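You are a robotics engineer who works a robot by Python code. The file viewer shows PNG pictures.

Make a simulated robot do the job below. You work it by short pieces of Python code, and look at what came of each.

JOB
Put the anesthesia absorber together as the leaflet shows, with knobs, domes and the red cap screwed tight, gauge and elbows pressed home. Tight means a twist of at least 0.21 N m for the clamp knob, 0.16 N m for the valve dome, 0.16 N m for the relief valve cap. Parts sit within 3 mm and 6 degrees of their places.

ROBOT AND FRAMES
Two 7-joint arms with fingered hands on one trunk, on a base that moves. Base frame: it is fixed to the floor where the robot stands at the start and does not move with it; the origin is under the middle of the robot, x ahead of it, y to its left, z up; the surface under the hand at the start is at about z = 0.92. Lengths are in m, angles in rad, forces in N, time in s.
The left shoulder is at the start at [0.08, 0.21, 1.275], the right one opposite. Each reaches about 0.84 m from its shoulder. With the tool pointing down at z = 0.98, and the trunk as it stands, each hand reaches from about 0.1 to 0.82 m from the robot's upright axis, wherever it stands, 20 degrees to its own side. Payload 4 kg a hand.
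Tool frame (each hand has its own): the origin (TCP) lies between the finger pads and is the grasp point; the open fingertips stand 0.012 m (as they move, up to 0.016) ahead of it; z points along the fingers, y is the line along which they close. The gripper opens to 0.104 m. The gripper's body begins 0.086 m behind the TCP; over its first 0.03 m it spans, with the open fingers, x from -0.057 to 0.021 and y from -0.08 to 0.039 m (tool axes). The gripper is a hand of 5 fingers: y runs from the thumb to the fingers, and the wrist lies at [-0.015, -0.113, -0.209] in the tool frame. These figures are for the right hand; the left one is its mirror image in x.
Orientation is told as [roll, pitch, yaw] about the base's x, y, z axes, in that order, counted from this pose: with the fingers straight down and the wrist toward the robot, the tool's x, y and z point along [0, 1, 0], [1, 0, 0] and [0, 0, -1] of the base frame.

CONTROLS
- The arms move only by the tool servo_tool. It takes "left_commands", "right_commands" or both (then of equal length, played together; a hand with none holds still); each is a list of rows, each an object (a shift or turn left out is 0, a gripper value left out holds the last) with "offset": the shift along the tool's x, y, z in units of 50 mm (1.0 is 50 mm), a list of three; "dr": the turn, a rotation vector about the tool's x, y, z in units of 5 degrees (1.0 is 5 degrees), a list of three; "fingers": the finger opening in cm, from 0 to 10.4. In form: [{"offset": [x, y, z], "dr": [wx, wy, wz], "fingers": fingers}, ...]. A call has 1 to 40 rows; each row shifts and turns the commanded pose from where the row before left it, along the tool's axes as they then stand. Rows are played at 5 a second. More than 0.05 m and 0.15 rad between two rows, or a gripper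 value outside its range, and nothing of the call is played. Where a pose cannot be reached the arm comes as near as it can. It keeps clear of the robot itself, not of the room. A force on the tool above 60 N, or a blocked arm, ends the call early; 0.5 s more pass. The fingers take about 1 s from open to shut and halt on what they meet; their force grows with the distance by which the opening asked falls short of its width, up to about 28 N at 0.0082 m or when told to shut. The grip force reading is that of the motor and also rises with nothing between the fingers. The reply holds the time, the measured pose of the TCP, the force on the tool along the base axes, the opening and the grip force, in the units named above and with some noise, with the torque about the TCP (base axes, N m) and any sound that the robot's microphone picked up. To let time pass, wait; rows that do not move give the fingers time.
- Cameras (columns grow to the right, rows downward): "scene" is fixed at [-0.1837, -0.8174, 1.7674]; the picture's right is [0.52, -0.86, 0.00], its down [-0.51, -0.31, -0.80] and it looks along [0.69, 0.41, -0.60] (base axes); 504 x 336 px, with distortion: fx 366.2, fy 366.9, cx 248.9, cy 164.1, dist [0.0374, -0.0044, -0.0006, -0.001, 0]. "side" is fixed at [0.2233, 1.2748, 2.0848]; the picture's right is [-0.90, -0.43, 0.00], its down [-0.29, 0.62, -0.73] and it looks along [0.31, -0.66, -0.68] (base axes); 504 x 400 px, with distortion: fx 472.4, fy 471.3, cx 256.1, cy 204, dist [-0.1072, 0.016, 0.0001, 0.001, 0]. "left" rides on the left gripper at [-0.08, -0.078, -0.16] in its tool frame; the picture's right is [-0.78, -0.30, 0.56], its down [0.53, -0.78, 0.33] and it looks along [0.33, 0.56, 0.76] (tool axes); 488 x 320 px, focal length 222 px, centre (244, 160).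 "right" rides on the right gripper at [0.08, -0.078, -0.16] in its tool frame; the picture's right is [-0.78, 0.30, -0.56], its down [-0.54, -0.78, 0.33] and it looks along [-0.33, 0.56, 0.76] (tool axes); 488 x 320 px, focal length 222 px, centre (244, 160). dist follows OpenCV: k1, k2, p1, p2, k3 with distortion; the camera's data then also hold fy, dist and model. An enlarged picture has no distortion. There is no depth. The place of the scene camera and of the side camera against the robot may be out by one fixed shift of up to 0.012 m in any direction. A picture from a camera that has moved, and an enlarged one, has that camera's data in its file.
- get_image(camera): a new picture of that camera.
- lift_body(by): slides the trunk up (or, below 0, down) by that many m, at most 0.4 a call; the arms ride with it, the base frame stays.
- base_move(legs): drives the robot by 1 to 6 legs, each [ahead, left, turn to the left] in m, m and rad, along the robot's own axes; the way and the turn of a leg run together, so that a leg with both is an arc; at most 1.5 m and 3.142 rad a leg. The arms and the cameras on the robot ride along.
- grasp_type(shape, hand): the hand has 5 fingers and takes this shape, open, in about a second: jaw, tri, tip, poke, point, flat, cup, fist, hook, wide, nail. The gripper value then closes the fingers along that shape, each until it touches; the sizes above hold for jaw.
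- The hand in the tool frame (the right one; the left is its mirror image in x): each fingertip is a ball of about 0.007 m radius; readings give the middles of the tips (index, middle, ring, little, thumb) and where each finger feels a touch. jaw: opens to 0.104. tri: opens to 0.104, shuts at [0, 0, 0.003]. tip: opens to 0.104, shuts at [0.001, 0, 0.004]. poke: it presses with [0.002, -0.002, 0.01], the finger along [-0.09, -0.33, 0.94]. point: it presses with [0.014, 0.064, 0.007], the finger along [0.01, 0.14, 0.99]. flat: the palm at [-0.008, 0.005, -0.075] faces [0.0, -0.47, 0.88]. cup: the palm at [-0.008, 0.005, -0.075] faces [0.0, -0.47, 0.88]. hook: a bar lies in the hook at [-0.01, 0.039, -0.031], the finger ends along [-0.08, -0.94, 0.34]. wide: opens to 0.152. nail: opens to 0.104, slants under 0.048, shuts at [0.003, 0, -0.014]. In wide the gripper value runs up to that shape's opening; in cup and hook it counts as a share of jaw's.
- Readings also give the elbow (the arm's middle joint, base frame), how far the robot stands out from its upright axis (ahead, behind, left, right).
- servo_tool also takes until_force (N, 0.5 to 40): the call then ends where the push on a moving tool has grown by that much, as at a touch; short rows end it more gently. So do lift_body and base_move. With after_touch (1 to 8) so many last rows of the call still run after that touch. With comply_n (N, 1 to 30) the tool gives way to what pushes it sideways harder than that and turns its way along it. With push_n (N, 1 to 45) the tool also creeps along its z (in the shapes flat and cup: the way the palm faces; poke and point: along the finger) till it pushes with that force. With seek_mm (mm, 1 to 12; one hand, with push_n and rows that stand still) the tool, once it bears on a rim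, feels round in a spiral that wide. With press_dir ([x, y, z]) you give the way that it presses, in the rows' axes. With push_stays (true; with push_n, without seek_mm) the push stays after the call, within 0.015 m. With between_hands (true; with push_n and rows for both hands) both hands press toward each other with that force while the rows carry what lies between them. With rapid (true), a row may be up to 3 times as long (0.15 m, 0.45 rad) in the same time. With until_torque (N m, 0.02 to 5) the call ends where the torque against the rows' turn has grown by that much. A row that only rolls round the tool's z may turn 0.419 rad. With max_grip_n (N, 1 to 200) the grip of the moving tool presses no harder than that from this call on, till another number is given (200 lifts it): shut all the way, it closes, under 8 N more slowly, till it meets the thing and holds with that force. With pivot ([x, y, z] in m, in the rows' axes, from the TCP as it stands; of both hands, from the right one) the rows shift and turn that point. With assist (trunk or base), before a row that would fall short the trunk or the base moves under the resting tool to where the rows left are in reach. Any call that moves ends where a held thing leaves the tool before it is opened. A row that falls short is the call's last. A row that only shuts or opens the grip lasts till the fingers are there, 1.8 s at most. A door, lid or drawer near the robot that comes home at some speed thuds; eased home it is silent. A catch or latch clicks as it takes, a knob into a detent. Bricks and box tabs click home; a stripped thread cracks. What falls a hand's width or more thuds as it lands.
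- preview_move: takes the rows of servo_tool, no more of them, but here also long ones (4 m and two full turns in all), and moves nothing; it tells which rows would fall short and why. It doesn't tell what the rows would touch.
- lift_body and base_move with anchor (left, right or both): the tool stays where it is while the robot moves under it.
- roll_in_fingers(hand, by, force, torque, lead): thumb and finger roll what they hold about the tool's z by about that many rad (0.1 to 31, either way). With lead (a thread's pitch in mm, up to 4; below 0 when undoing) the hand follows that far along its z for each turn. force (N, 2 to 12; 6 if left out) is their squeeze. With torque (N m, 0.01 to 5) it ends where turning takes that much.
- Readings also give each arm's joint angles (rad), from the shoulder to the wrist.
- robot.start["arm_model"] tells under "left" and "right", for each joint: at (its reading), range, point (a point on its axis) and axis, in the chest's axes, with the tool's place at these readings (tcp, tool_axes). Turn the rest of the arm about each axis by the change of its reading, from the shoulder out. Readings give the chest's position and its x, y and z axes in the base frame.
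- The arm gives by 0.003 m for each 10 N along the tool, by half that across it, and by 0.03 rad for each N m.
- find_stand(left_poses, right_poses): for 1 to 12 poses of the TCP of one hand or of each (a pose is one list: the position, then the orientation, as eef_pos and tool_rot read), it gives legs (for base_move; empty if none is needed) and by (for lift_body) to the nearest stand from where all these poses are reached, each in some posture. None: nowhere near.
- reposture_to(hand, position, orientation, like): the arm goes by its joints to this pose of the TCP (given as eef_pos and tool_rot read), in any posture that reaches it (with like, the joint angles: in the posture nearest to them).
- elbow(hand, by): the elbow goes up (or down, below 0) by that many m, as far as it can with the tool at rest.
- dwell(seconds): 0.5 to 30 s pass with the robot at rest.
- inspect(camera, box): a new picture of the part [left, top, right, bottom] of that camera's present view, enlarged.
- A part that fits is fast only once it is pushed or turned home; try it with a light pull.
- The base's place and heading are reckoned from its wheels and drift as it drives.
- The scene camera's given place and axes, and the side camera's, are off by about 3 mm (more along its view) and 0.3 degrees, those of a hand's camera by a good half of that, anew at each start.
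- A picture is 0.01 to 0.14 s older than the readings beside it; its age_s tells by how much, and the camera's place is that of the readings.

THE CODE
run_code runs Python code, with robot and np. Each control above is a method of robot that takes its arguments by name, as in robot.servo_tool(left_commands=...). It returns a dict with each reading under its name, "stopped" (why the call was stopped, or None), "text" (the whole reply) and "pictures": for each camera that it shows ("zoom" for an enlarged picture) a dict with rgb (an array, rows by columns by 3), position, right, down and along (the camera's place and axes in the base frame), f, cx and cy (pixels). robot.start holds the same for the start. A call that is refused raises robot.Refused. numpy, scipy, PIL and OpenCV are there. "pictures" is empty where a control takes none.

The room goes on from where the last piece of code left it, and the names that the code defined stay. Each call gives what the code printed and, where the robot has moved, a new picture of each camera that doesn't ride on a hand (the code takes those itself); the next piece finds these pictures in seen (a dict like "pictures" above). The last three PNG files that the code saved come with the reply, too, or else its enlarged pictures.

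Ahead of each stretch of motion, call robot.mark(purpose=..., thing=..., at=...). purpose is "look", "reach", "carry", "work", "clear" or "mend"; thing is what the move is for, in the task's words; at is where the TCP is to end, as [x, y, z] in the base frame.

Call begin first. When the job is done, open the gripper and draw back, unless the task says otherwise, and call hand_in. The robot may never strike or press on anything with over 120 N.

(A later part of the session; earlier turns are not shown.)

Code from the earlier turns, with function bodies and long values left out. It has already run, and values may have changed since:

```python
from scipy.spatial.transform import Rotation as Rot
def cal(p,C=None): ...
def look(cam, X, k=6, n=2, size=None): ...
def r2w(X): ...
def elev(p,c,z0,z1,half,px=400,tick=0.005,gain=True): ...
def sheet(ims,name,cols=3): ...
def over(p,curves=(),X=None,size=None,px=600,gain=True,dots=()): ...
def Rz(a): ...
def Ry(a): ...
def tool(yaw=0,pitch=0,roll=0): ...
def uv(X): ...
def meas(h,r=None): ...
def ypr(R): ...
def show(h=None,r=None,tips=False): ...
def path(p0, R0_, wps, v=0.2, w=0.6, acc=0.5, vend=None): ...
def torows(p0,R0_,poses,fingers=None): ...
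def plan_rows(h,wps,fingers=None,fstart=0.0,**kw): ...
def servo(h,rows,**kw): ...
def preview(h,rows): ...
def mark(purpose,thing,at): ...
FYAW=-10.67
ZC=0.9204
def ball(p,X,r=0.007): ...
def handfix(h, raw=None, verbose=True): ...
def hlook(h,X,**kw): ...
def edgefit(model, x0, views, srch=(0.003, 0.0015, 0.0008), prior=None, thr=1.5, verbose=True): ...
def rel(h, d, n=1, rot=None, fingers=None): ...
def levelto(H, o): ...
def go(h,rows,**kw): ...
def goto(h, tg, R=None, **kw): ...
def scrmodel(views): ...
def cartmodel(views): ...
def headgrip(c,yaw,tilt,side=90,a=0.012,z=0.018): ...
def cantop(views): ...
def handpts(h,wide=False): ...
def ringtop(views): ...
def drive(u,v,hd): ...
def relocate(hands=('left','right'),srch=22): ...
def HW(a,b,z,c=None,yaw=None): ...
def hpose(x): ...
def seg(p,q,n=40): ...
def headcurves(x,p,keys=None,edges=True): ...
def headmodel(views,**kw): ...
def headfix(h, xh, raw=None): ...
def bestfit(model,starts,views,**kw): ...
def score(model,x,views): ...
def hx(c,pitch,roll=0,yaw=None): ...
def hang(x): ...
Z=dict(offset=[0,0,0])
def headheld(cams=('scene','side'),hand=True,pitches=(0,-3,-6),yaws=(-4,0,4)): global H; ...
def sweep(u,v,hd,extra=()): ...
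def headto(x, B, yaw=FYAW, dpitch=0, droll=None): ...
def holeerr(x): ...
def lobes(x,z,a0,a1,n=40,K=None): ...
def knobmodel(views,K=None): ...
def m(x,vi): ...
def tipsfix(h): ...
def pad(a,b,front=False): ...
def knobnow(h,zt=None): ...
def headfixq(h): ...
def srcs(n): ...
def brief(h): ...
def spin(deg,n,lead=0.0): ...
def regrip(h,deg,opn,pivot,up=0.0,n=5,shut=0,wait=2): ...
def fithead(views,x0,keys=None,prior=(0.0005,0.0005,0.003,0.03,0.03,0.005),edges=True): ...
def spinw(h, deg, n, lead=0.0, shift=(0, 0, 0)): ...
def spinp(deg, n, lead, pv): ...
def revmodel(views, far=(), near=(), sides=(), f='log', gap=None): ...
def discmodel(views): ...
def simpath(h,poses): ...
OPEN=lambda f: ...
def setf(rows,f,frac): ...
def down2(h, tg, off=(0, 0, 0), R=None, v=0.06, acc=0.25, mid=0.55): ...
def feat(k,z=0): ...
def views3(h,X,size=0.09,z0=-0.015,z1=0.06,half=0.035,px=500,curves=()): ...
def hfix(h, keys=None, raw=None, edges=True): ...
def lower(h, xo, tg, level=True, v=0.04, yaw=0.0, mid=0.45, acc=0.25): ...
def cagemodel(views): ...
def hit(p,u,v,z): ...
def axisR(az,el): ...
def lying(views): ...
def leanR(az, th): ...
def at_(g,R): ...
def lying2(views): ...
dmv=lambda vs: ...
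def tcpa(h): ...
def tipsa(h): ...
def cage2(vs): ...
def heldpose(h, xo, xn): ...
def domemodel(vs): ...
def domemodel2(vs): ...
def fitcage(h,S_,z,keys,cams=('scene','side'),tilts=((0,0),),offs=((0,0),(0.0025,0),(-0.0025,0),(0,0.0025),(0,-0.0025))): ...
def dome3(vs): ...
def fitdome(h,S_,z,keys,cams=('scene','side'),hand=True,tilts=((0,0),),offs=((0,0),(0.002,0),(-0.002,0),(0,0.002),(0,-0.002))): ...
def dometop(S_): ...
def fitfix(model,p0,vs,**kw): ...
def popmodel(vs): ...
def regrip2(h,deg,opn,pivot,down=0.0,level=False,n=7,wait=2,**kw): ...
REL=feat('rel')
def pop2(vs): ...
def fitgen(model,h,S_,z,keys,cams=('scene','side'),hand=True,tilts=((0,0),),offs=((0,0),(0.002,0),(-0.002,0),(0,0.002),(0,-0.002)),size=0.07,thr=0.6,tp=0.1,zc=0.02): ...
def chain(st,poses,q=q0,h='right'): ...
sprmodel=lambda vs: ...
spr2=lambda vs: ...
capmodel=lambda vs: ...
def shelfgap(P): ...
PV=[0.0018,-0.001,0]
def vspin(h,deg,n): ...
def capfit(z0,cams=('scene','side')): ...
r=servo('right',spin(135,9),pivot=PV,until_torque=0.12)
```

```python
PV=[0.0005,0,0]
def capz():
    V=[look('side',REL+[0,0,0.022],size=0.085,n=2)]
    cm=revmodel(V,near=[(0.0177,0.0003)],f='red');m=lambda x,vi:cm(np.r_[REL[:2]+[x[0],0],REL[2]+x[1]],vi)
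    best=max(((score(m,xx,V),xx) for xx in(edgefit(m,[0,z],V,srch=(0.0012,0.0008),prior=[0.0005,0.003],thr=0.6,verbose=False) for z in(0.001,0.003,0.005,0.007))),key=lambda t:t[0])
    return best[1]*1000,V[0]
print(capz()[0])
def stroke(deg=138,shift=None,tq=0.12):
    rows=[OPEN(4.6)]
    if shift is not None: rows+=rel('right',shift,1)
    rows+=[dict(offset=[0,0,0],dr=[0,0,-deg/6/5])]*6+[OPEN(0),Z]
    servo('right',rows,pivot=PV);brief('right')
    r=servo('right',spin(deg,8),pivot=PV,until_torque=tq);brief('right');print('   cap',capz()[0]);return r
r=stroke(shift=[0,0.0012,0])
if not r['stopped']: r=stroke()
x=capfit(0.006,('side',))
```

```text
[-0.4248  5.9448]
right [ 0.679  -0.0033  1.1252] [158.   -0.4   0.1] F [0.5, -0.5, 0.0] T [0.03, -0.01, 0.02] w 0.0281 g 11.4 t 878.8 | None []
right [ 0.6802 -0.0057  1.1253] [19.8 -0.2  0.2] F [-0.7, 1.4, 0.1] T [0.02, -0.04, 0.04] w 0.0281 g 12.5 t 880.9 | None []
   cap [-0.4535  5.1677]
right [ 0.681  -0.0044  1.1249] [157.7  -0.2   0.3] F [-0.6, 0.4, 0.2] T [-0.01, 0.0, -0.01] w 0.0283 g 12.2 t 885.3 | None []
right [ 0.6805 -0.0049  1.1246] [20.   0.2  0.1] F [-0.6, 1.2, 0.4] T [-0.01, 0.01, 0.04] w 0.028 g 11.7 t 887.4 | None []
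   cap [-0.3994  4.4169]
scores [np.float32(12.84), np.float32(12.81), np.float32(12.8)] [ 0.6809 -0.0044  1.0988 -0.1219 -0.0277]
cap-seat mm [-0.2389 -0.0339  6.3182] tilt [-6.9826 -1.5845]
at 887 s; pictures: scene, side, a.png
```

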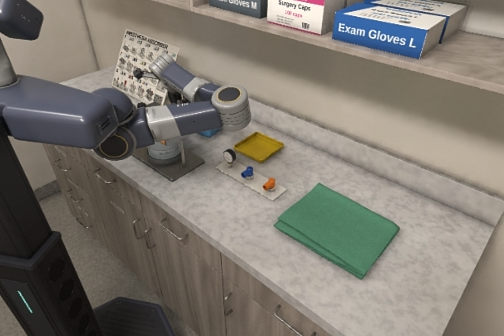

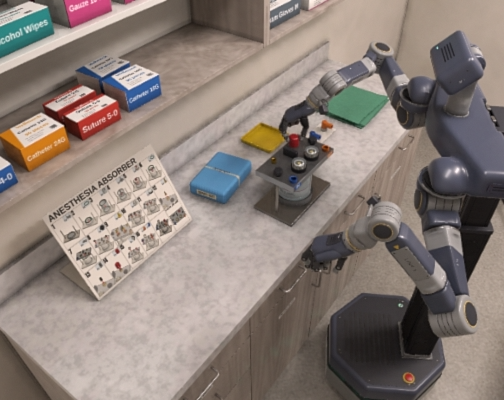

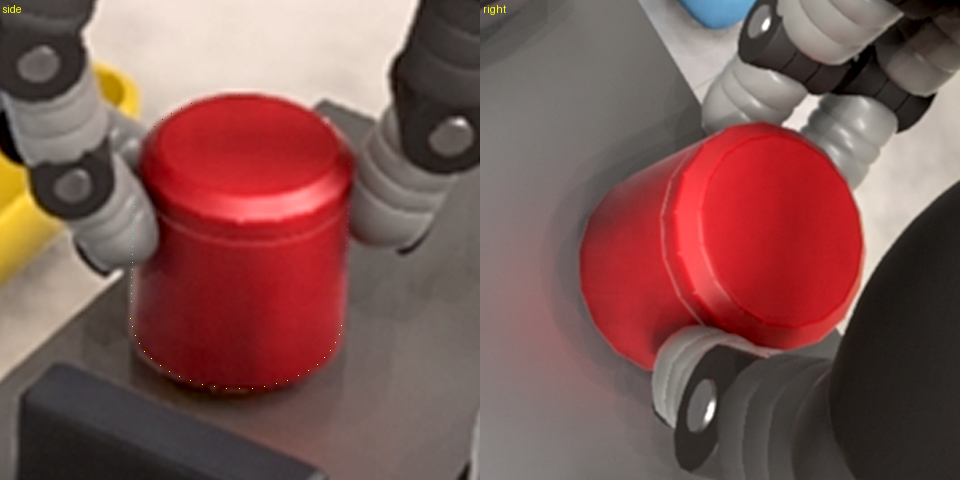

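```python
def stroke(deg=138,shift=None,tq=0.10,n=9,g=9):
    rows=[OPEN(4.4)]
    if shift is not None: rows+=rel('right',shift,1)
    rows+=[dict(offset=[0,0,0],dr=[0,0,-deg/6/5])]*6+[OPEN(0),Z]
    servo('right',rows,pivot=PV,max_grip_n=g);brief('right')
    r=servo('right',spin(deg,n),pivot=PV,until_torque=tq);brief('right');z=capz()[0];print('   cap',z);return r,z[1]
r,z=stroke(shift=[0,0.0,-0.002])
k=1
while not r['stopped'] and z>1.9 and k<4:
    r,z=stroke();k+=1
x=capfit(0.003,('side',))
```

```text
right [ 0.6795 -0.0043  1.1237] [157.6  -0.2   0.3] F [-1.1, 0.5, -1.1] T [-0.03, 0.06, -0.01] w 0.0279 g 6.4 t 891.6 | None []
right [ 0.6805 -0.0053  1.1218] [58.3  0.1  0.2] F [-1.3, 1.8, -0.8] T [-0.02, -0.05, 0.06] w 0.0291 g 9.2 t 893.5 | None []
   cap [-0.4502  3.9344]
right [ 0.6802 -0.0047  1.1239] [-170.3   -0.3    0. ] F [-0.8, 0.0, 0.1] T [0.01, 0.01, -0.01] w 0.0441 g 0.0 t 896.4 | None []
right [ 0.6813 -0.006   1.1231] [51.7 -0.2 -0.1] F [0.3, -0.5, 0.0] T [0.02, 0.01, 0.01] w 0.0441 g 0.0 t 898.7 | None []
   cap [-0.4759  3.981 ]
right [ 0.6798 -0.0042  1.1239] [-170.3   -0.5    0.2] F [-1.0, 2.0, -0.4] T [-0.02, 0.0, -0.02] w 0.028 g 9.0 t 901.9 | None []
right [ 0.6802 -0.0053  1.1245] [51.7  0.1  0.1] F [-0.2, 0.2, -0.1] T [0.04, -0.03, 0.07] w 0.0268 g 9.3 t 904.2 | None []
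   cap [-0.46   3.098]
right [ 0.6793 -0.0043  1.1245] [-170.9   -0.3    0.1] F [-0.2, -0.4, 0.4] T [0.0, -0.02, -0.01] w 0.0264 g 7.6 t 908.2 | None []
right [ 0.6807 -0.006   1.1239] [51.   0.1  0.2] F [-1.1, 1.4, 0.3] T [-0.01, -0.02, 0.04] w 0.0259 g 8.6 t 910.5 | None []
   cap [-0.5015  2.2896]
scores [np.float32(11.97), np.float32(11.97), np.float32(11.96)] [ 0.681  -0.0041  1.0965 -0.0869 -0.0485]
cap-seat mm [-0.1824  0.2574  4.0305] tilt [-4.9776 -2.7809]
at 910 s; pictures: scene, side, a.png
```

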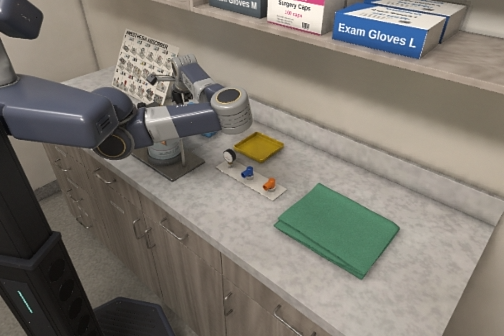

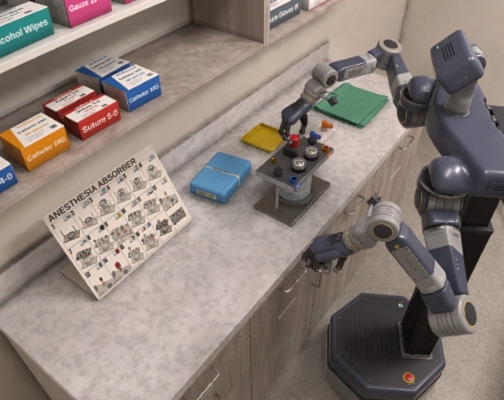

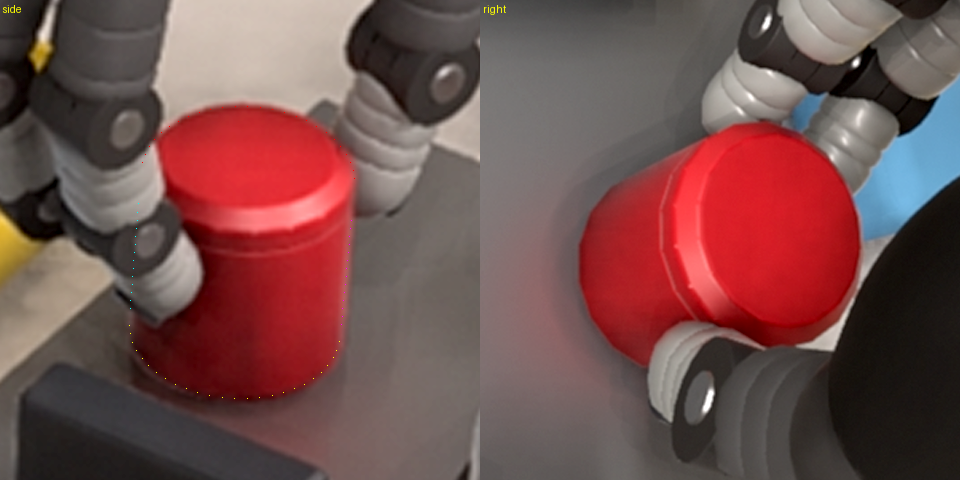

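```python
def extra(r): 
    known=('clock','left_','right_','trunk travel','robot x','stands out','chest ','right joints','left joints')
    return [l for l in r['text'].split('\n') if l and not l.startswith(known)]
r=servo('right',spin(33,3),pivot=PV,until_torque=0.13);brief('right');print(extra(r))
y=ypr(meas('right')[1])[0];print(y,capz()[0])
def regripto(yaw=156,shift=None,g=12):
    y=ypr(meas('right')[1])[0];deg=yaw-y;n=int(np.ceil(deg/23.5))
    rows=[OPEN(4.4)]
    if shift is not None: rows+=rel('right',shift,1)
    rows+=[dict(offset=[0,0,0],dr=[0,0,-deg/n/5])]*n+[OPEN(0),Z]
    r=servo('right',rows,pivot=PV,max_grip_n=g);brief('right');print(extra(r));return r
if y<22:
    r=regripto(shift=[0,0,-0.002],g=10)
    r=servo('right',spin(138,10),pivot=PV,until_torque=0.14);brief('right');print(extra(r),capz()[0])
x=capfit(0.002,('side',))
```

```text
right [ 0.6811 -0.0059  1.1237] [18.2  0.1  0. ] F [-0.7, 0.7, 0.0] T [0.01, -0.02, 0.08] w 0.0268 g 8.7 t 911.4 | None []
[]
18.222119070598843 [-0.5022  2.1343]
right [ 0.6799 -0.0053  1.1215] [155.9  -0.1   0.3] F [0.4, 0.7, -1.0] T [0.01, -0.02, -0.01] w 0.0305 g 6.6 t 915.8 | None []
[]
right [ 0.6801 -0.0051  1.1225] [18.2 -0.2  0.3] F [-0.5, 0.7, -0.8] T [0.0, 0.01, 0.05] w 0.0272 g 9.9 t 918.3 | None []
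[] [-0.5145  1.4069]
scores [np.float32(12.95), np.float32(12.93), np.float32(12.88)] [ 0.681  -0.0043  1.096  -0.1277 -0.043 ]
cap-seat mm [-0.1466  0.0229  3.4908] tilt [-7.3158 -2.4617]
at 918 s; pictures: scene, side, a.png
```

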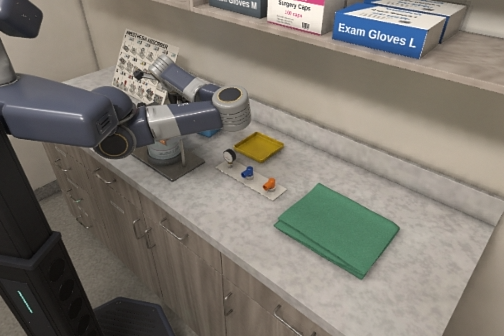

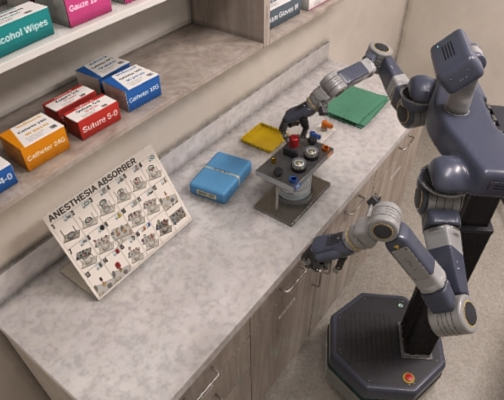

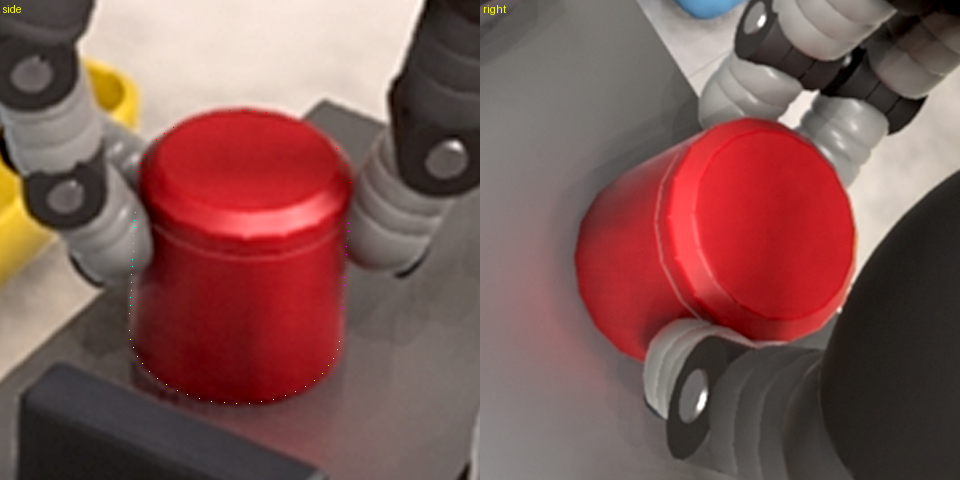

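```python
r=regripto(yaw=150,g=14)
r=servo('right',spin(130,18),pivot=PV,until_torque=0.17);brief('right');print(extra(r),capz()[0])
x=capfit(0.002,('side',))
```

```text
right [ 0.6804 -0.0041  1.1215] [149.6   0.   -0.1] F [0.1, -0.6, 0.5] T [0.0, 0.03, 0.0] w 0.0272 g 14.4 t 922.7 | None []
[]
right [ 0.6803 -0.0054  1.1211] [88.1  0.2  0.3] F [-1.3, -0.7, -0.2] T [-0.01, -0.01, 0.21] w 0.0271 g 14.1 t 925.2 | stopped in row 10 (right hand): the torque grew by the amount asked; the commanded pose is now the measured one []
['stopped in row 10 (right hand): the torque grew by the amount asked; the commanded pose is now the measured one'] [-0.5381  1.3138]
scores [np.float32(10.53), np.float32(10.52), np.float32(10.51)] [ 0.681  -0.0044  1.0942 -0.044  -0.0283]
cap-seat mm [-0.1586 -0.0919  1.7763] tilt [-2.5217 -1.6241]
at 925 s; pictures: scene, side, a.png
```

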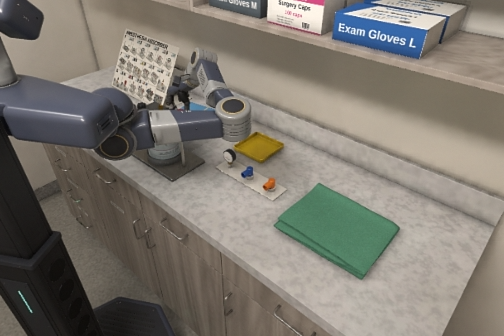

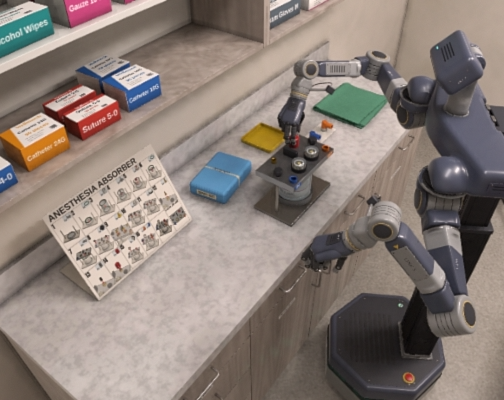

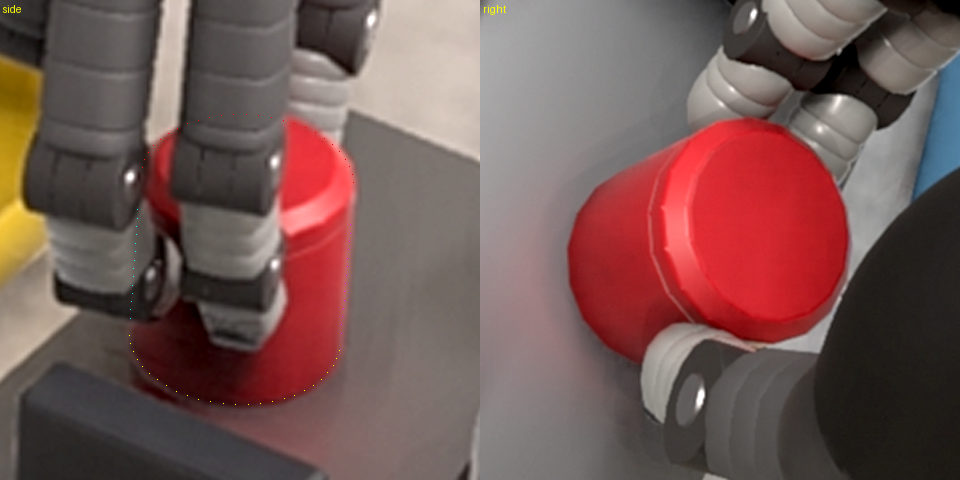

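```python
r=servo('right',spin(3.5,2)+[Z],pivot=PV);brief('right');print(extra(r))
x=capfit(0.0013,('side',))
```

```text
right [ 0.6799 -0.0053  1.1212] [84.5  0.3  0.6] F [-2.3, -0.9, -0.5] T [-0.03, 0.04, 0.23] w 0.027 g 14.6 t 926.0 | None []
[]
scores [np.float32(10.66), np.float32(10.66), np.float32(10.65)] [ 0.681  -0.0044  1.0941 -0.0343 -0.0203]
cap-seat mm [-0.1952 -0.0649  1.6364] tilt [-1.9659 -1.1603]
at 926 s; pictures: scene, side, a.png
```

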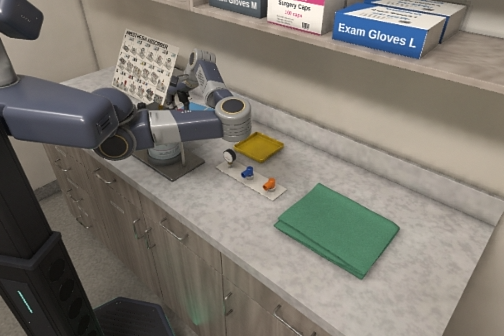

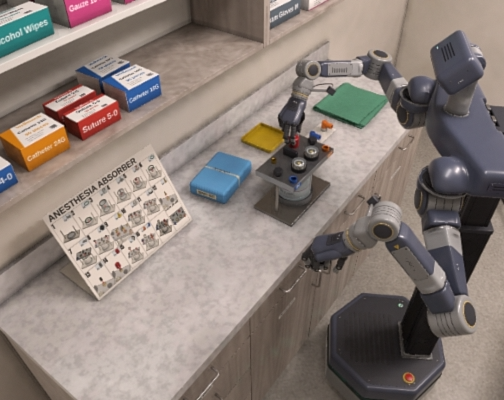

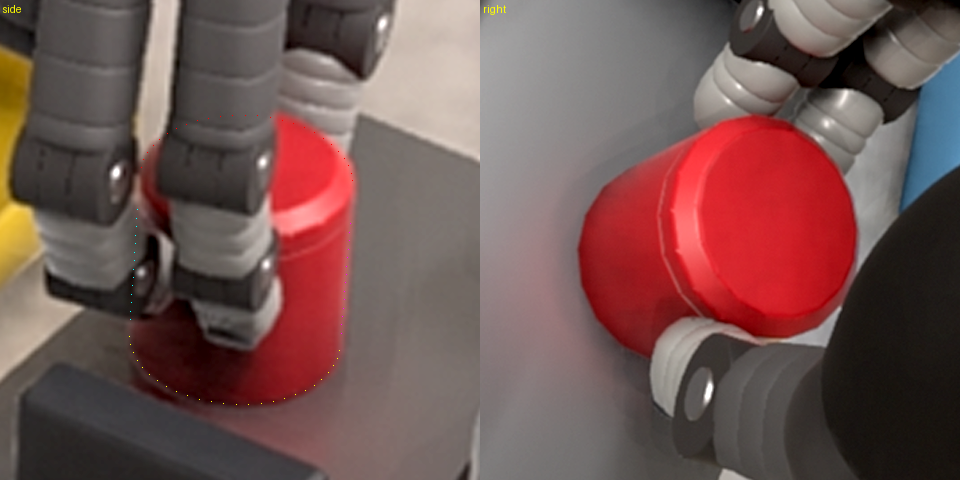

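```python
r=servo('right',spin(4,2)+[Z],pivot=PV);brief('right');print(extra(r))
x=capfit(0.0013,('side',))
```

```text
right [ 0.6778 -0.0058  1.1219] [80.8 -0.1  0.3] F [-1.8, 1.6, 0.2] T [0.01, 0.02, 0.23] w 0.0258 g 14.1 t 926.7 | None []
[]
scores [np.float32(10.21), np.float32(10.2), np.float32(10.2)] [ 0.6811 -0.0045  1.0943 -0.0532 -0.033 ]
cap-seat mm [-0.0989 -0.1452  1.834 ] tilt [-3.0456 -1.893 ]
at 927 s; pictures: scene, side, a.png
```

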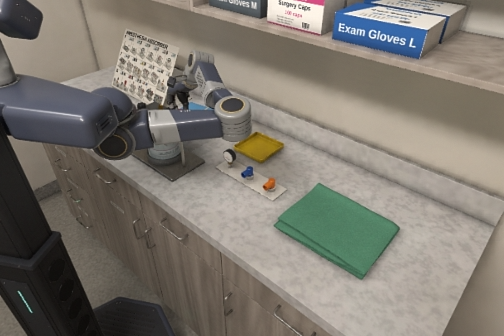

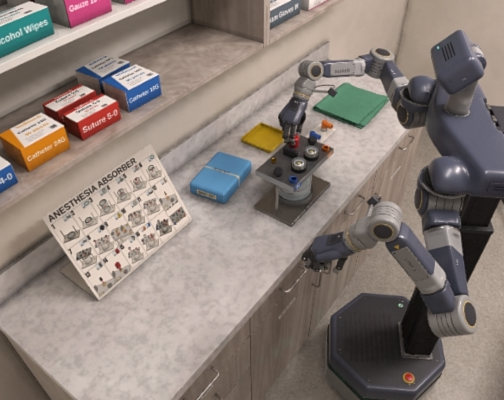

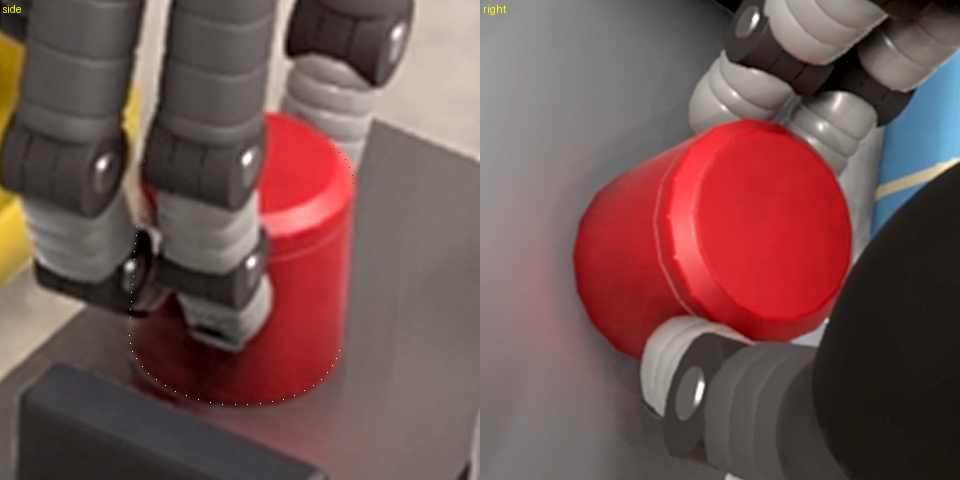

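```python
pa=look('side',REL+[0,0,0.03],size=0.06,n=3)
r=servo('right',[OPEN(0)]+spin(3.5,2)+[Z],pivot=PV,max_grip_n=18);brief('right');print(extra(r))
pb=look('side',REL+[0,0,0.03],size=0.06,n=3)
sheet([over(p,[],X=REL+[0,0,0.03],size=0.05,px=600) for p in(pa,pb)],'a.png')
```

```text
right [ 0.6795 -0.0046  1.1209] [77.2  0.2  0.1] F [-1.8, -0.1, 0.5] T [0.01, 0.03, 0.3] w 0.0258 g 17.9 t 927.6 | None []
[]
at 928 s; pictures: scene, side, a.png
```

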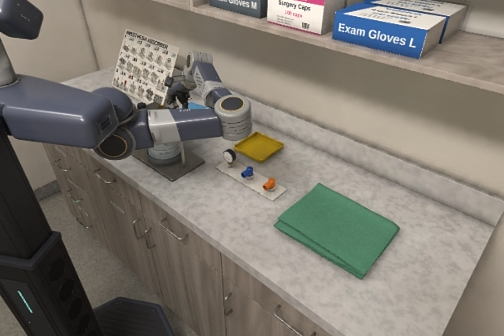

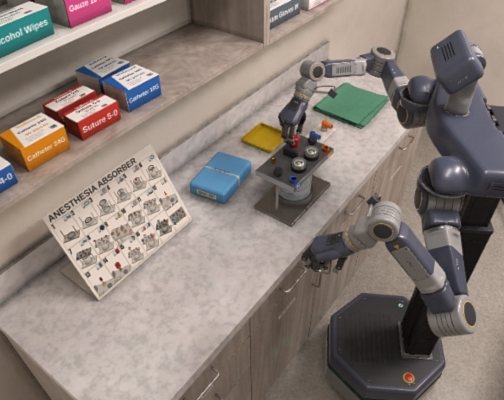

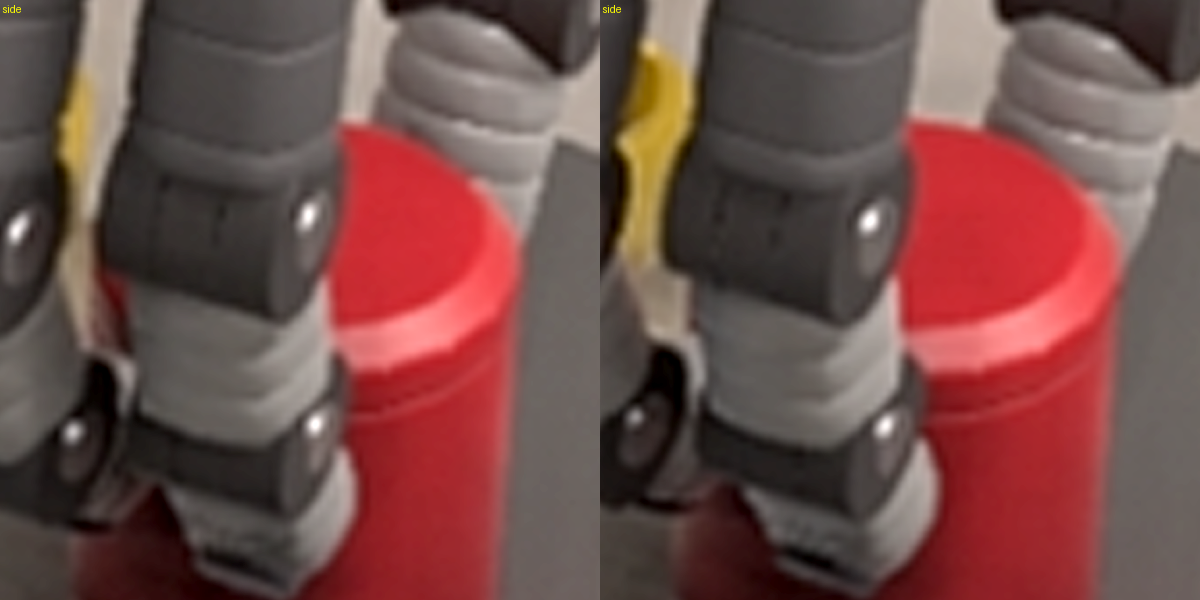

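```python
GA=np.array([0.723,-0.183,ZC]);EB=np.array([0.7033,-0.2837,ZC]);EO=np.array([0.6849,-0.3821,ZC])
ims=[]
for cam in('scene','side'):
    for X in(GA,EB,EO):
        p=look(cam,X+[0,0,0.04],size=0.12,n=3);ims.append(elev(p,X,ZC-0.01,ZC+0.09,0.05,px=480))
sheet(ims,'a.png')
ims=[]
for box in([112,232,158,274],[130,220,172,258],[148,205,192,245]):
    zz=np.mean([robot.inspect(camera='side',box=box)['pictures']['zoom']['rgb'] for _ in range(3)],0).astype(np.uint8);ims.append(zz)
sheet(ims,'b.png')
```

```text
at 928 s; pictures: a.png, b.png
```

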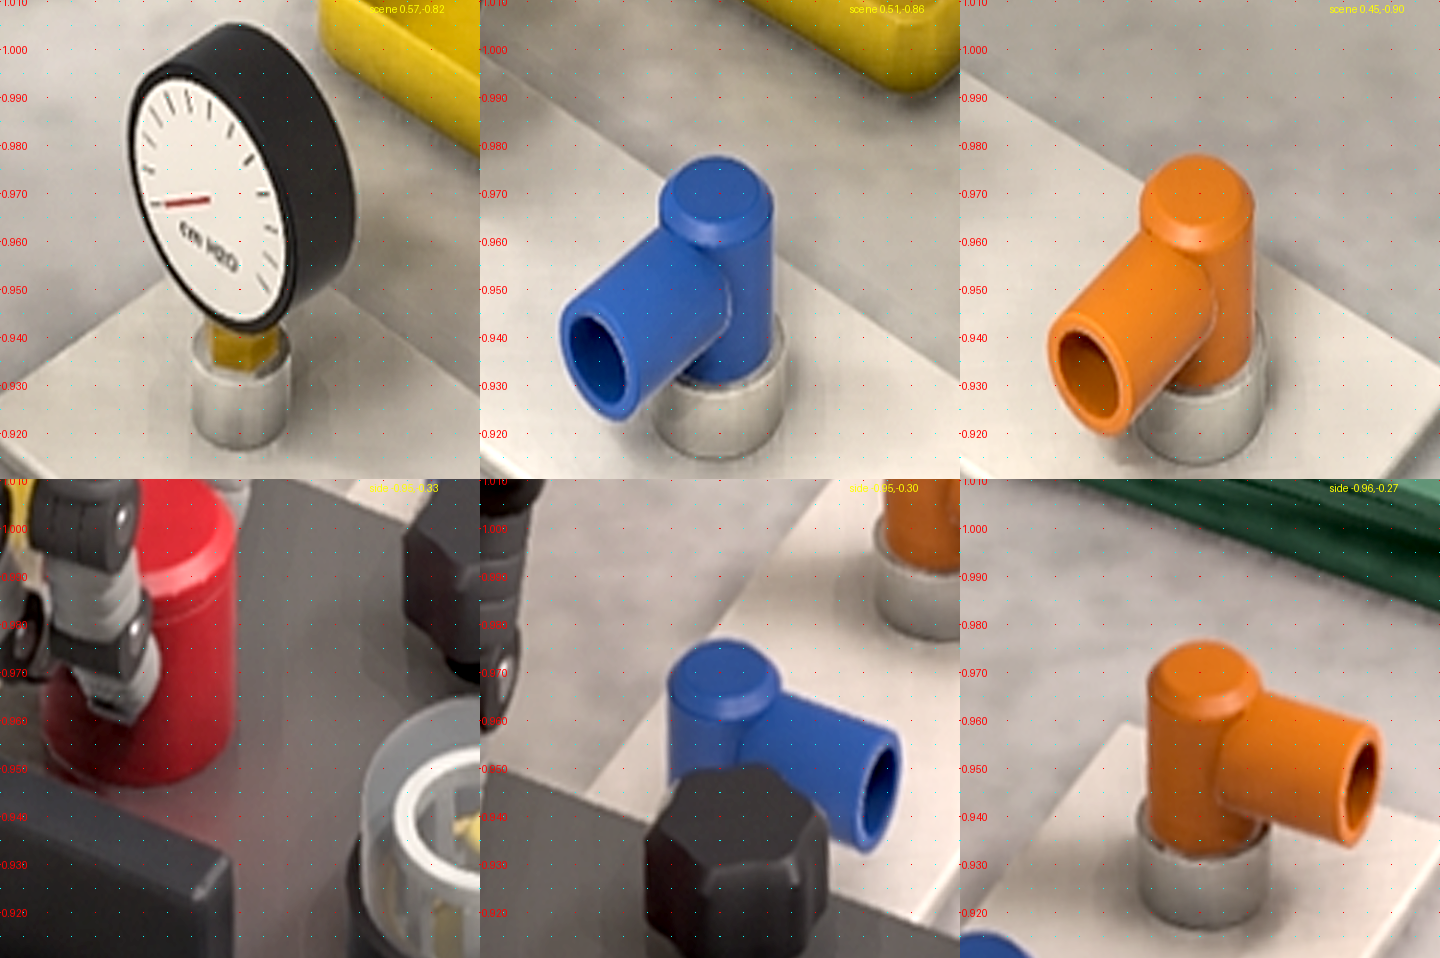

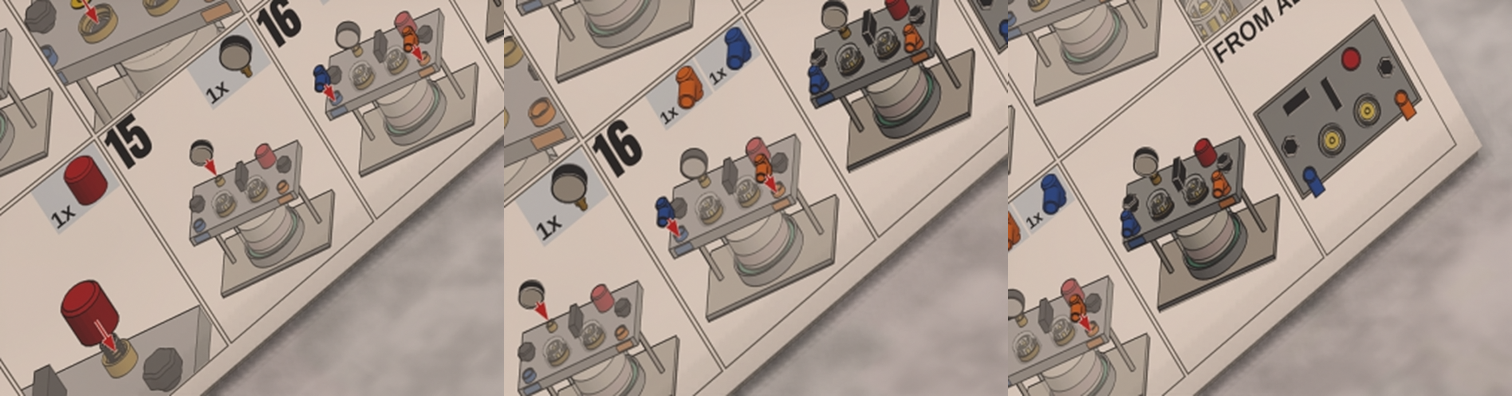

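```python
def gaugecurves(x,p,R_=0.026,t=0.009):
    # x: centre xyz, yaw, pitch (about v), roll (about dial axis)
    Rm=Rz(np.degrees(x[3]))@(Ry(np.degrees(x[4])) if len(x)>4 else np.eye(3));o=np.asarray(x[:3])
    d=Rm.T@(cal(p)['position']-o);a=np.degrees(np.arctan2(d[2],d[1]));s=np.sign(d[0]);out=[]
    def arc(xx,r,a0,a1,n=30):
        an=np.radians(np.linspace(a0,a1,n));return np.c_[np.full(n,xx),r*np.cos(an),r*np.sin(an)]@Rm.T+o
    b=np.degrees(np.arccos(min(1,R_/np.hypot(d[1],d[2]))))
    out.append((arc(s*t,R_,a+b+3,a+360-b-3),'log',0))
    out.append((arc(-s*t,R_,a-b+3,a+b-3),'log',0))
    if s<0: out.append((arc(-t-0.0003,R_-0.0022,0,350,40),'log',0))
    for sg in(-1,1):
        an=np.radians(a+sg*b);out.append((np.c_[np.linspace(-t*.8,t*.8,8),np.full(8,R_*np.cos(an)),np.full(8,R_*np.sin(an))]@Rm.T+o,'log',0))
    return out
pg=look('scene',GA+[0,0,0.05],size=0.09,n=4)
m=lambda x,vi: gaugecurves(np.r_[x[:4]],pg,x[4],x[5])
xg=bestfit(m,[np.r_[0.723,-0.183,z,np.radians(y),0.026,0.009] for z in(0.972,0.974) for y in(-11,-15,-7)],[pg],prior=[0.002,0.002,0.002,0.1,0.001,0.001],thr=0.6,srch=(0.002,0.0012,0.0008))
print(xg,np.degrees(xg[3]))
ims=[over(pg,[c for c,f,s in m(xg,0)],X=GA+[0,0,0.05],size=0.085,px=500)]
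for h,cam in(('left','side'),('right','side'),('right','scene')):
    p,R=meas(h);c=p+R@[-0.08 if h=='left' else 0.08,-0.078,-0.16]
    pp=look(cam,c,size=0.2,n=2);ims.append(over(pp,[ball(pp,c,0.02),ball(pp,c,0.04)],X=c,size=0.2,px=500))
sheet(ims,'a.png',cols=2)
```

```text
Traceback (most recent call last):
  File "code267", line 17, in <module>
    xg=bestfit(m,[np.r_[0.723,-0.183,z,np.radians(y),0.026,0.009] for z in(0.972,0.974) for y in(-11,-15,-7)],[pg],prior=[0.002,0.002,0.002,0.1,0.001,0.001],thr=0.6,srch=(0.002,0.0012,0.0008))
  File "code70", line 5, in bestfit
    x=edgefit(model,x0,views,verbose=False,**kw);out.append((score(model,x,views),x))
  File "code27", line 49, in edgefit
    s_=least_squares(res,x,loss='cauchy',x_scale=0.001);x=s_.x
  File "code27", line 46, in res
    r.append(((proj(q,M[vi][ci][0][i])-e)*n).sum(1)/sc/0.0002)
                      ~~~~~~~~~~~~^^^
IndexError: index 8 is out of bounds for axis 0 with size 8
at 928 s; pictures: 5319_zoom.png, 5320_zoom.png, 5321_zoom.png
```

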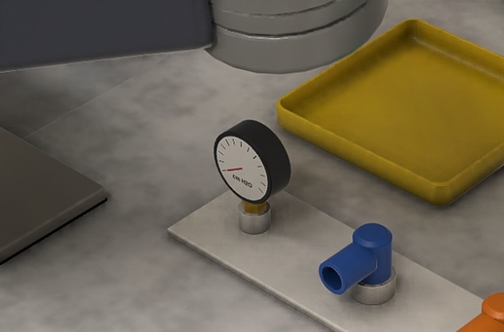

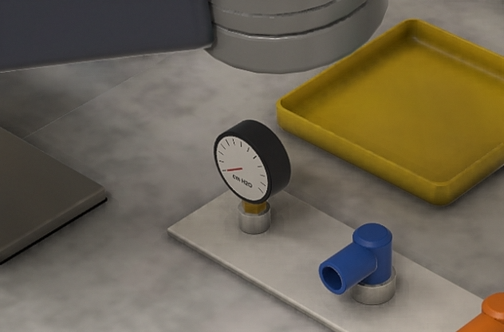

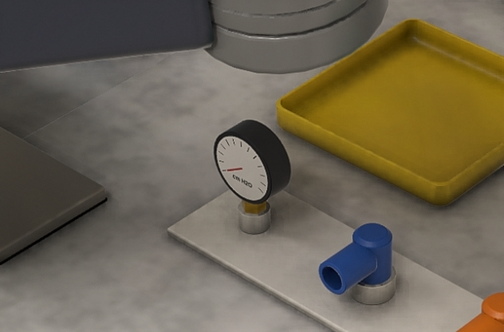

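```python
def gaugecurves(x,p,R_=0.026,t=0.009,s=None,stem=False):
    # x: centre xyz, yaw, optional tilt rotvec (world x, y)
    Rm=(Rot.from_rotvec([x[4],x[5],0]).as_matrix() if len(x)>4 else np.eye(3))@Rz(np.degrees(x[3]));o=np.asarray(x[:3])
    d=Rm.T@(cal(p)['position']-o);a=np.degrees(np.arctan2(d[2],d[1]));out=[]
    if s is None: s=np.sign((Rz(FYAW).T@(cal(p)['position']-o))[0])
    def arc(xx,r,a0,a1,n=30):
        an=np.radians(np.linspace(a0,a1,n));return np.c_[np.full(n,xx),r*np.cos(an),r*np.sin(an)]@Rm.T+o
    b=np.degrees(np.arccos(min(1,R_/np.hypot(d[1],d[2]))))
    out.append((arc(s*t,R_,a+b+3,a+360-b-3),'log',0))
    out.append((arc(-s*t,R_,a-b+3,a+b-3),'log',0))
    out.append((arc(-t-0.0003,R_-0.0022,0,350,40),'log',0))
    for sg in(-1,1):
        an=np.radians(a+sg*b);out.append((np.c_[np.linspace(-t*.8,t*.8,8),np.full(8,R_*np.cos(an)),np.full(8,R_*np.sin(an))]@Rm.T+o,'log',0))
    return out
x0=np.r_[0.723,-0.183,0.973,np.radians(-11),0.026,0.009]
m=lambda x,vi: gaugecurves(np.r_[x[:4]],pg,x[4],x[5],s=-1)
ims=[over(pg,[c for c,f,s in m(x0,0)],X=GA+[0,0,0.05],size=0.085,px=500)]
for h,cam in(('left','side'),('right','side'),('right','scene')):
    p,R=meas(h);c=p+R@[-0.08 if h=='left' else 0.08,-0.078,-0.16]
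    pp=look(cam,c,size=0.2,n=2);ims.append(over(pp,[ball(pp,c,0.02),ball(pp,c,0.04)],X=c,size=0.2,px=500))
sheet(ims,'a.png',cols=2)
```

```text
at 928 s; pictures: a.png
```

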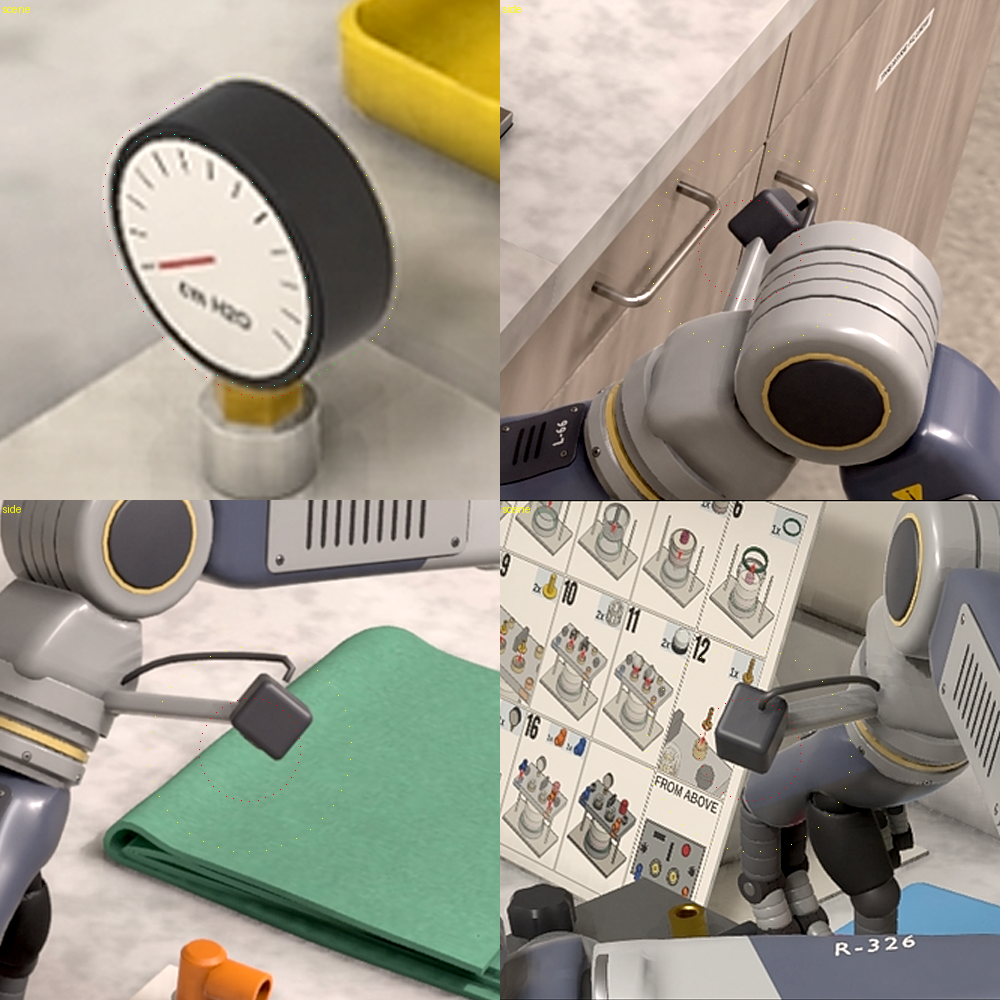

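```python
m=lambda x,vi: gaugecurves(np.r_[x[:4]],pg,0.025,0.009,s=-1)
xg=bestfit(m,[np.r_[0.723+i,-0.183,z,np.radians(y)] for z in(0.973,) for i in(0,0.001) for y in(-11,-13,-9)],[pg],prior=[0.001,0.001,0.002,0.05],thr=0.6,srch=(0.0012,0.0008,0.0006))
print(xg,np.degrees(xg[3]))
sheet([over(pg,[c for c,f,s in m(xg,0)],X=GA+[0,0,0.05],size=0.085,px=600)],'a.png')
p,R=meas('right');G=feat('g');YG=-11
tgg=np.r_[xg[:2],xg[2]+0.008]
wp=[(p+[0,0,0.035],R),([0.70,-0.07,1.168],tool(50)),([0.72,-0.16,1.11],tool(5)),(tgg+[0,0,0.05],tool(YG))]
rows,poses=plan_rows('right',wp,v=0.2,w=0.6,acc=0.35);print(len(rows),preview('right',rows))
rows2=torows(*poses[-1],path(*poses[-1],[(tgg,tool(YG)),(tgg+[0,0,0.04],tool(YG)),([0.76,-0.10,1.17],tool(YG)),([0.73,0.06,1.205],tool(YG)),(G+[0,0,0.09],tool(YG)),(G+[0,0,0.056],tool(YG))],v=0.24,acc=2))
print(len(rows2),preview('right',rows+rows2))
```

```text
scores [np.float32(14.97), np.float32(14.97), np.float32(14.97), np.float32(14.97), np.float32(14.96), np.float32(14.96)] [ 0.7331 -0.1763  0.9651 -0.1912]
[ 0.7331 -0.1763  0.9651 -0.1912] -10.952257653482707
18 every row is in reach
12 every row is in reach
at 928 s; pictures: scene, side, a.png
```

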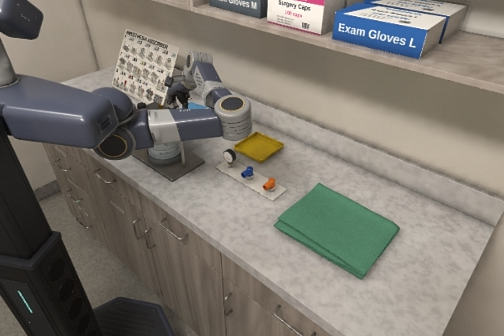

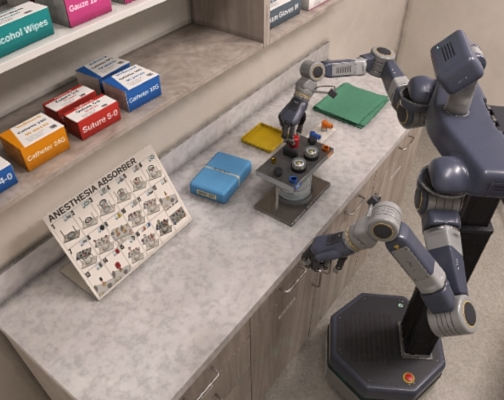

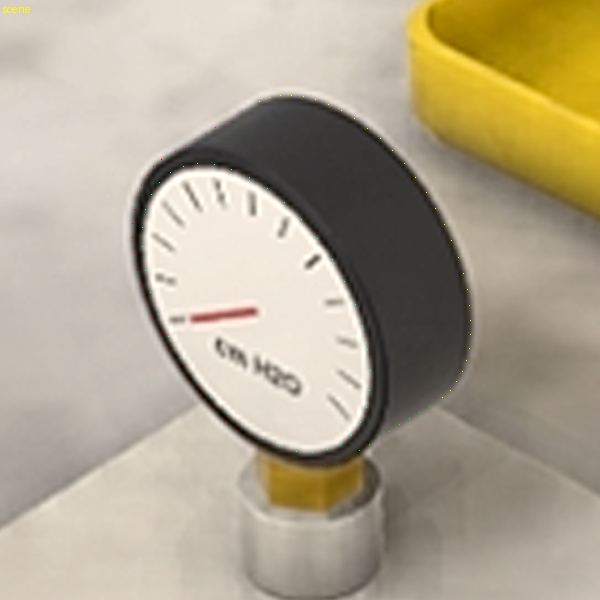

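```python
mark('clear','red cap',[0.68,-0.005,1.16])
r=servo('right',[OPEN(4.6),Z]);brief('right')
p,R=meas('right')
xg=np.array([0.723,-0.1833,0.9738,np.radians(-10.95)])
tgg=np.r_[xg[:2],xg[2]+0.008]
wp=[(p+[0,0,0.033],R),([0.70,-0.07,1.166],tool(50)),([0.72,-0.16,1.11],tool(5)),(tgg+[0,0,0.04],tool(YG))]
rows,poses=plan_rows('right',wp,v=0.2,w=0.6,acc=0.35)
rows=setf(rows,3.6,0.6)
mark('reach','gauge',tgg)
r=go('right',rows+[Z]);show('right',tips=True)
ph=handfix('right')
vs=[look('scene',GA+[0,0,0.05],size=0.10,n=3),hlook('right',GA+[0,0,0.045],size=0.11)]
T=tipsa('right');print(tcpa('right')[0])
ims=[over(p,[c for c,f,s in gaugecurves(xg,p,0.0248)]+[ball(p,T[0],0.0065),ball(p,T[1],0.0065),ball(p,T[4],0.007)],X=GA+[0,0,0.06],size=0.12,px=600) for p in vs]
sheet(ims,'a.png')
```

```text
right [ 0.681  -0.0052  1.1215] [76.8  0.2  0.2] F [1.0, 0.5, 0.6] T [-0.01, 0.03, 0.01] w 0.0448 g 0.1 t 929.3 | None []
right p [ 0.7215 -0.1829  1.0214] ypr [-11.     0.23   0.29] F [0.3, 0.0, 0.4] T [-0.01, 0.03, 0.03] w 0.0354 g 0.0 elb [ 0.411 -0.408  1.283] q [ 1.47  1.59 -1.75  1.94  0.92 -1.09  1.2 ]
   tips [[8.3, 25.8, 3.4], [-9.8, 25.1, 3.8], [-24.8, -6.3, -55.0], [-37.7, -7.8, -61.1], [-0.2, -25.6, 2.9]]
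t 933.4 chest z 1.2732 ["right joints allow a turn about the tool's z of: [2.269, -3.665]"]
right n 57 map-minus-seen mm [-0.41  2.13] mad [0.24 0.21] at [ 0.84 -0.06]
right cam shift mm [ 0.07  1.97 -0.09] rot mrad [-0.34  0.9   1.33] res 0.2
[ 0.7212 -0.1826  1.0213]
at 933 s; pictures: scene, side, a.png
```

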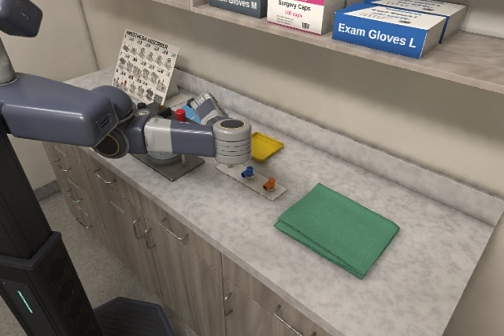

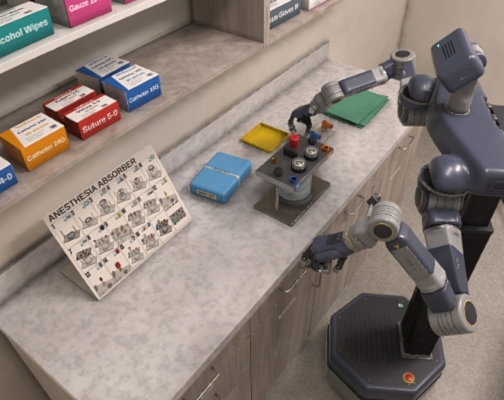

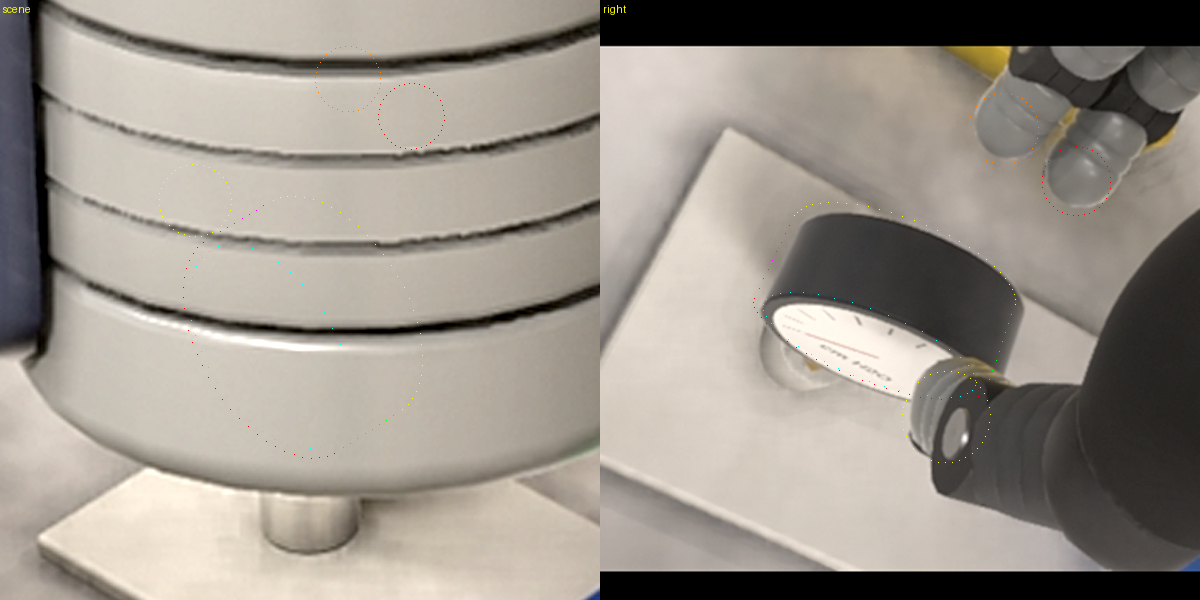

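```python
vs=[pg,vs[1]]
m=lambda x,vi: gaugecurves(np.r_[x[:4]],vs[vi],x[4],x[5],s=-1)
xg6=bestfit(m,[np.r_[xg[:3]+[i,j,k],xg[3],0.0248,0.009] for i,j,k in((0,0,0),(-0.001,-0.001,0.001),(-0.002,-0.0015,0.0015),(-0.002,-0.002,0))],vs,prior=[0.003,0.003,0.003,0.03,0.0005,0.0005],thr=0.6,srch=(0.0015,0.001,0.0006))
print(xg6,np.degrees(xg6[3]))
sheet([over(p,[c for c,f,s in m(xg6,i)],X=GA+[0,0,0.05],size=0.08,px=600) for i,p in enumerate(vs)],'a.png')
```

```text
scores [np.float32(13.32), np.float32(13.3), np.float32(13.29), np.float32(13.29)] [ 0.7212 -0.1846  0.9756 -0.1859  0.0246  0.0089]
[ 0.7212 -0.1846  0.9756 -0.1859  0.0246  0.0089] -10.65065512881958
at 933 s; pictures: a.png
```

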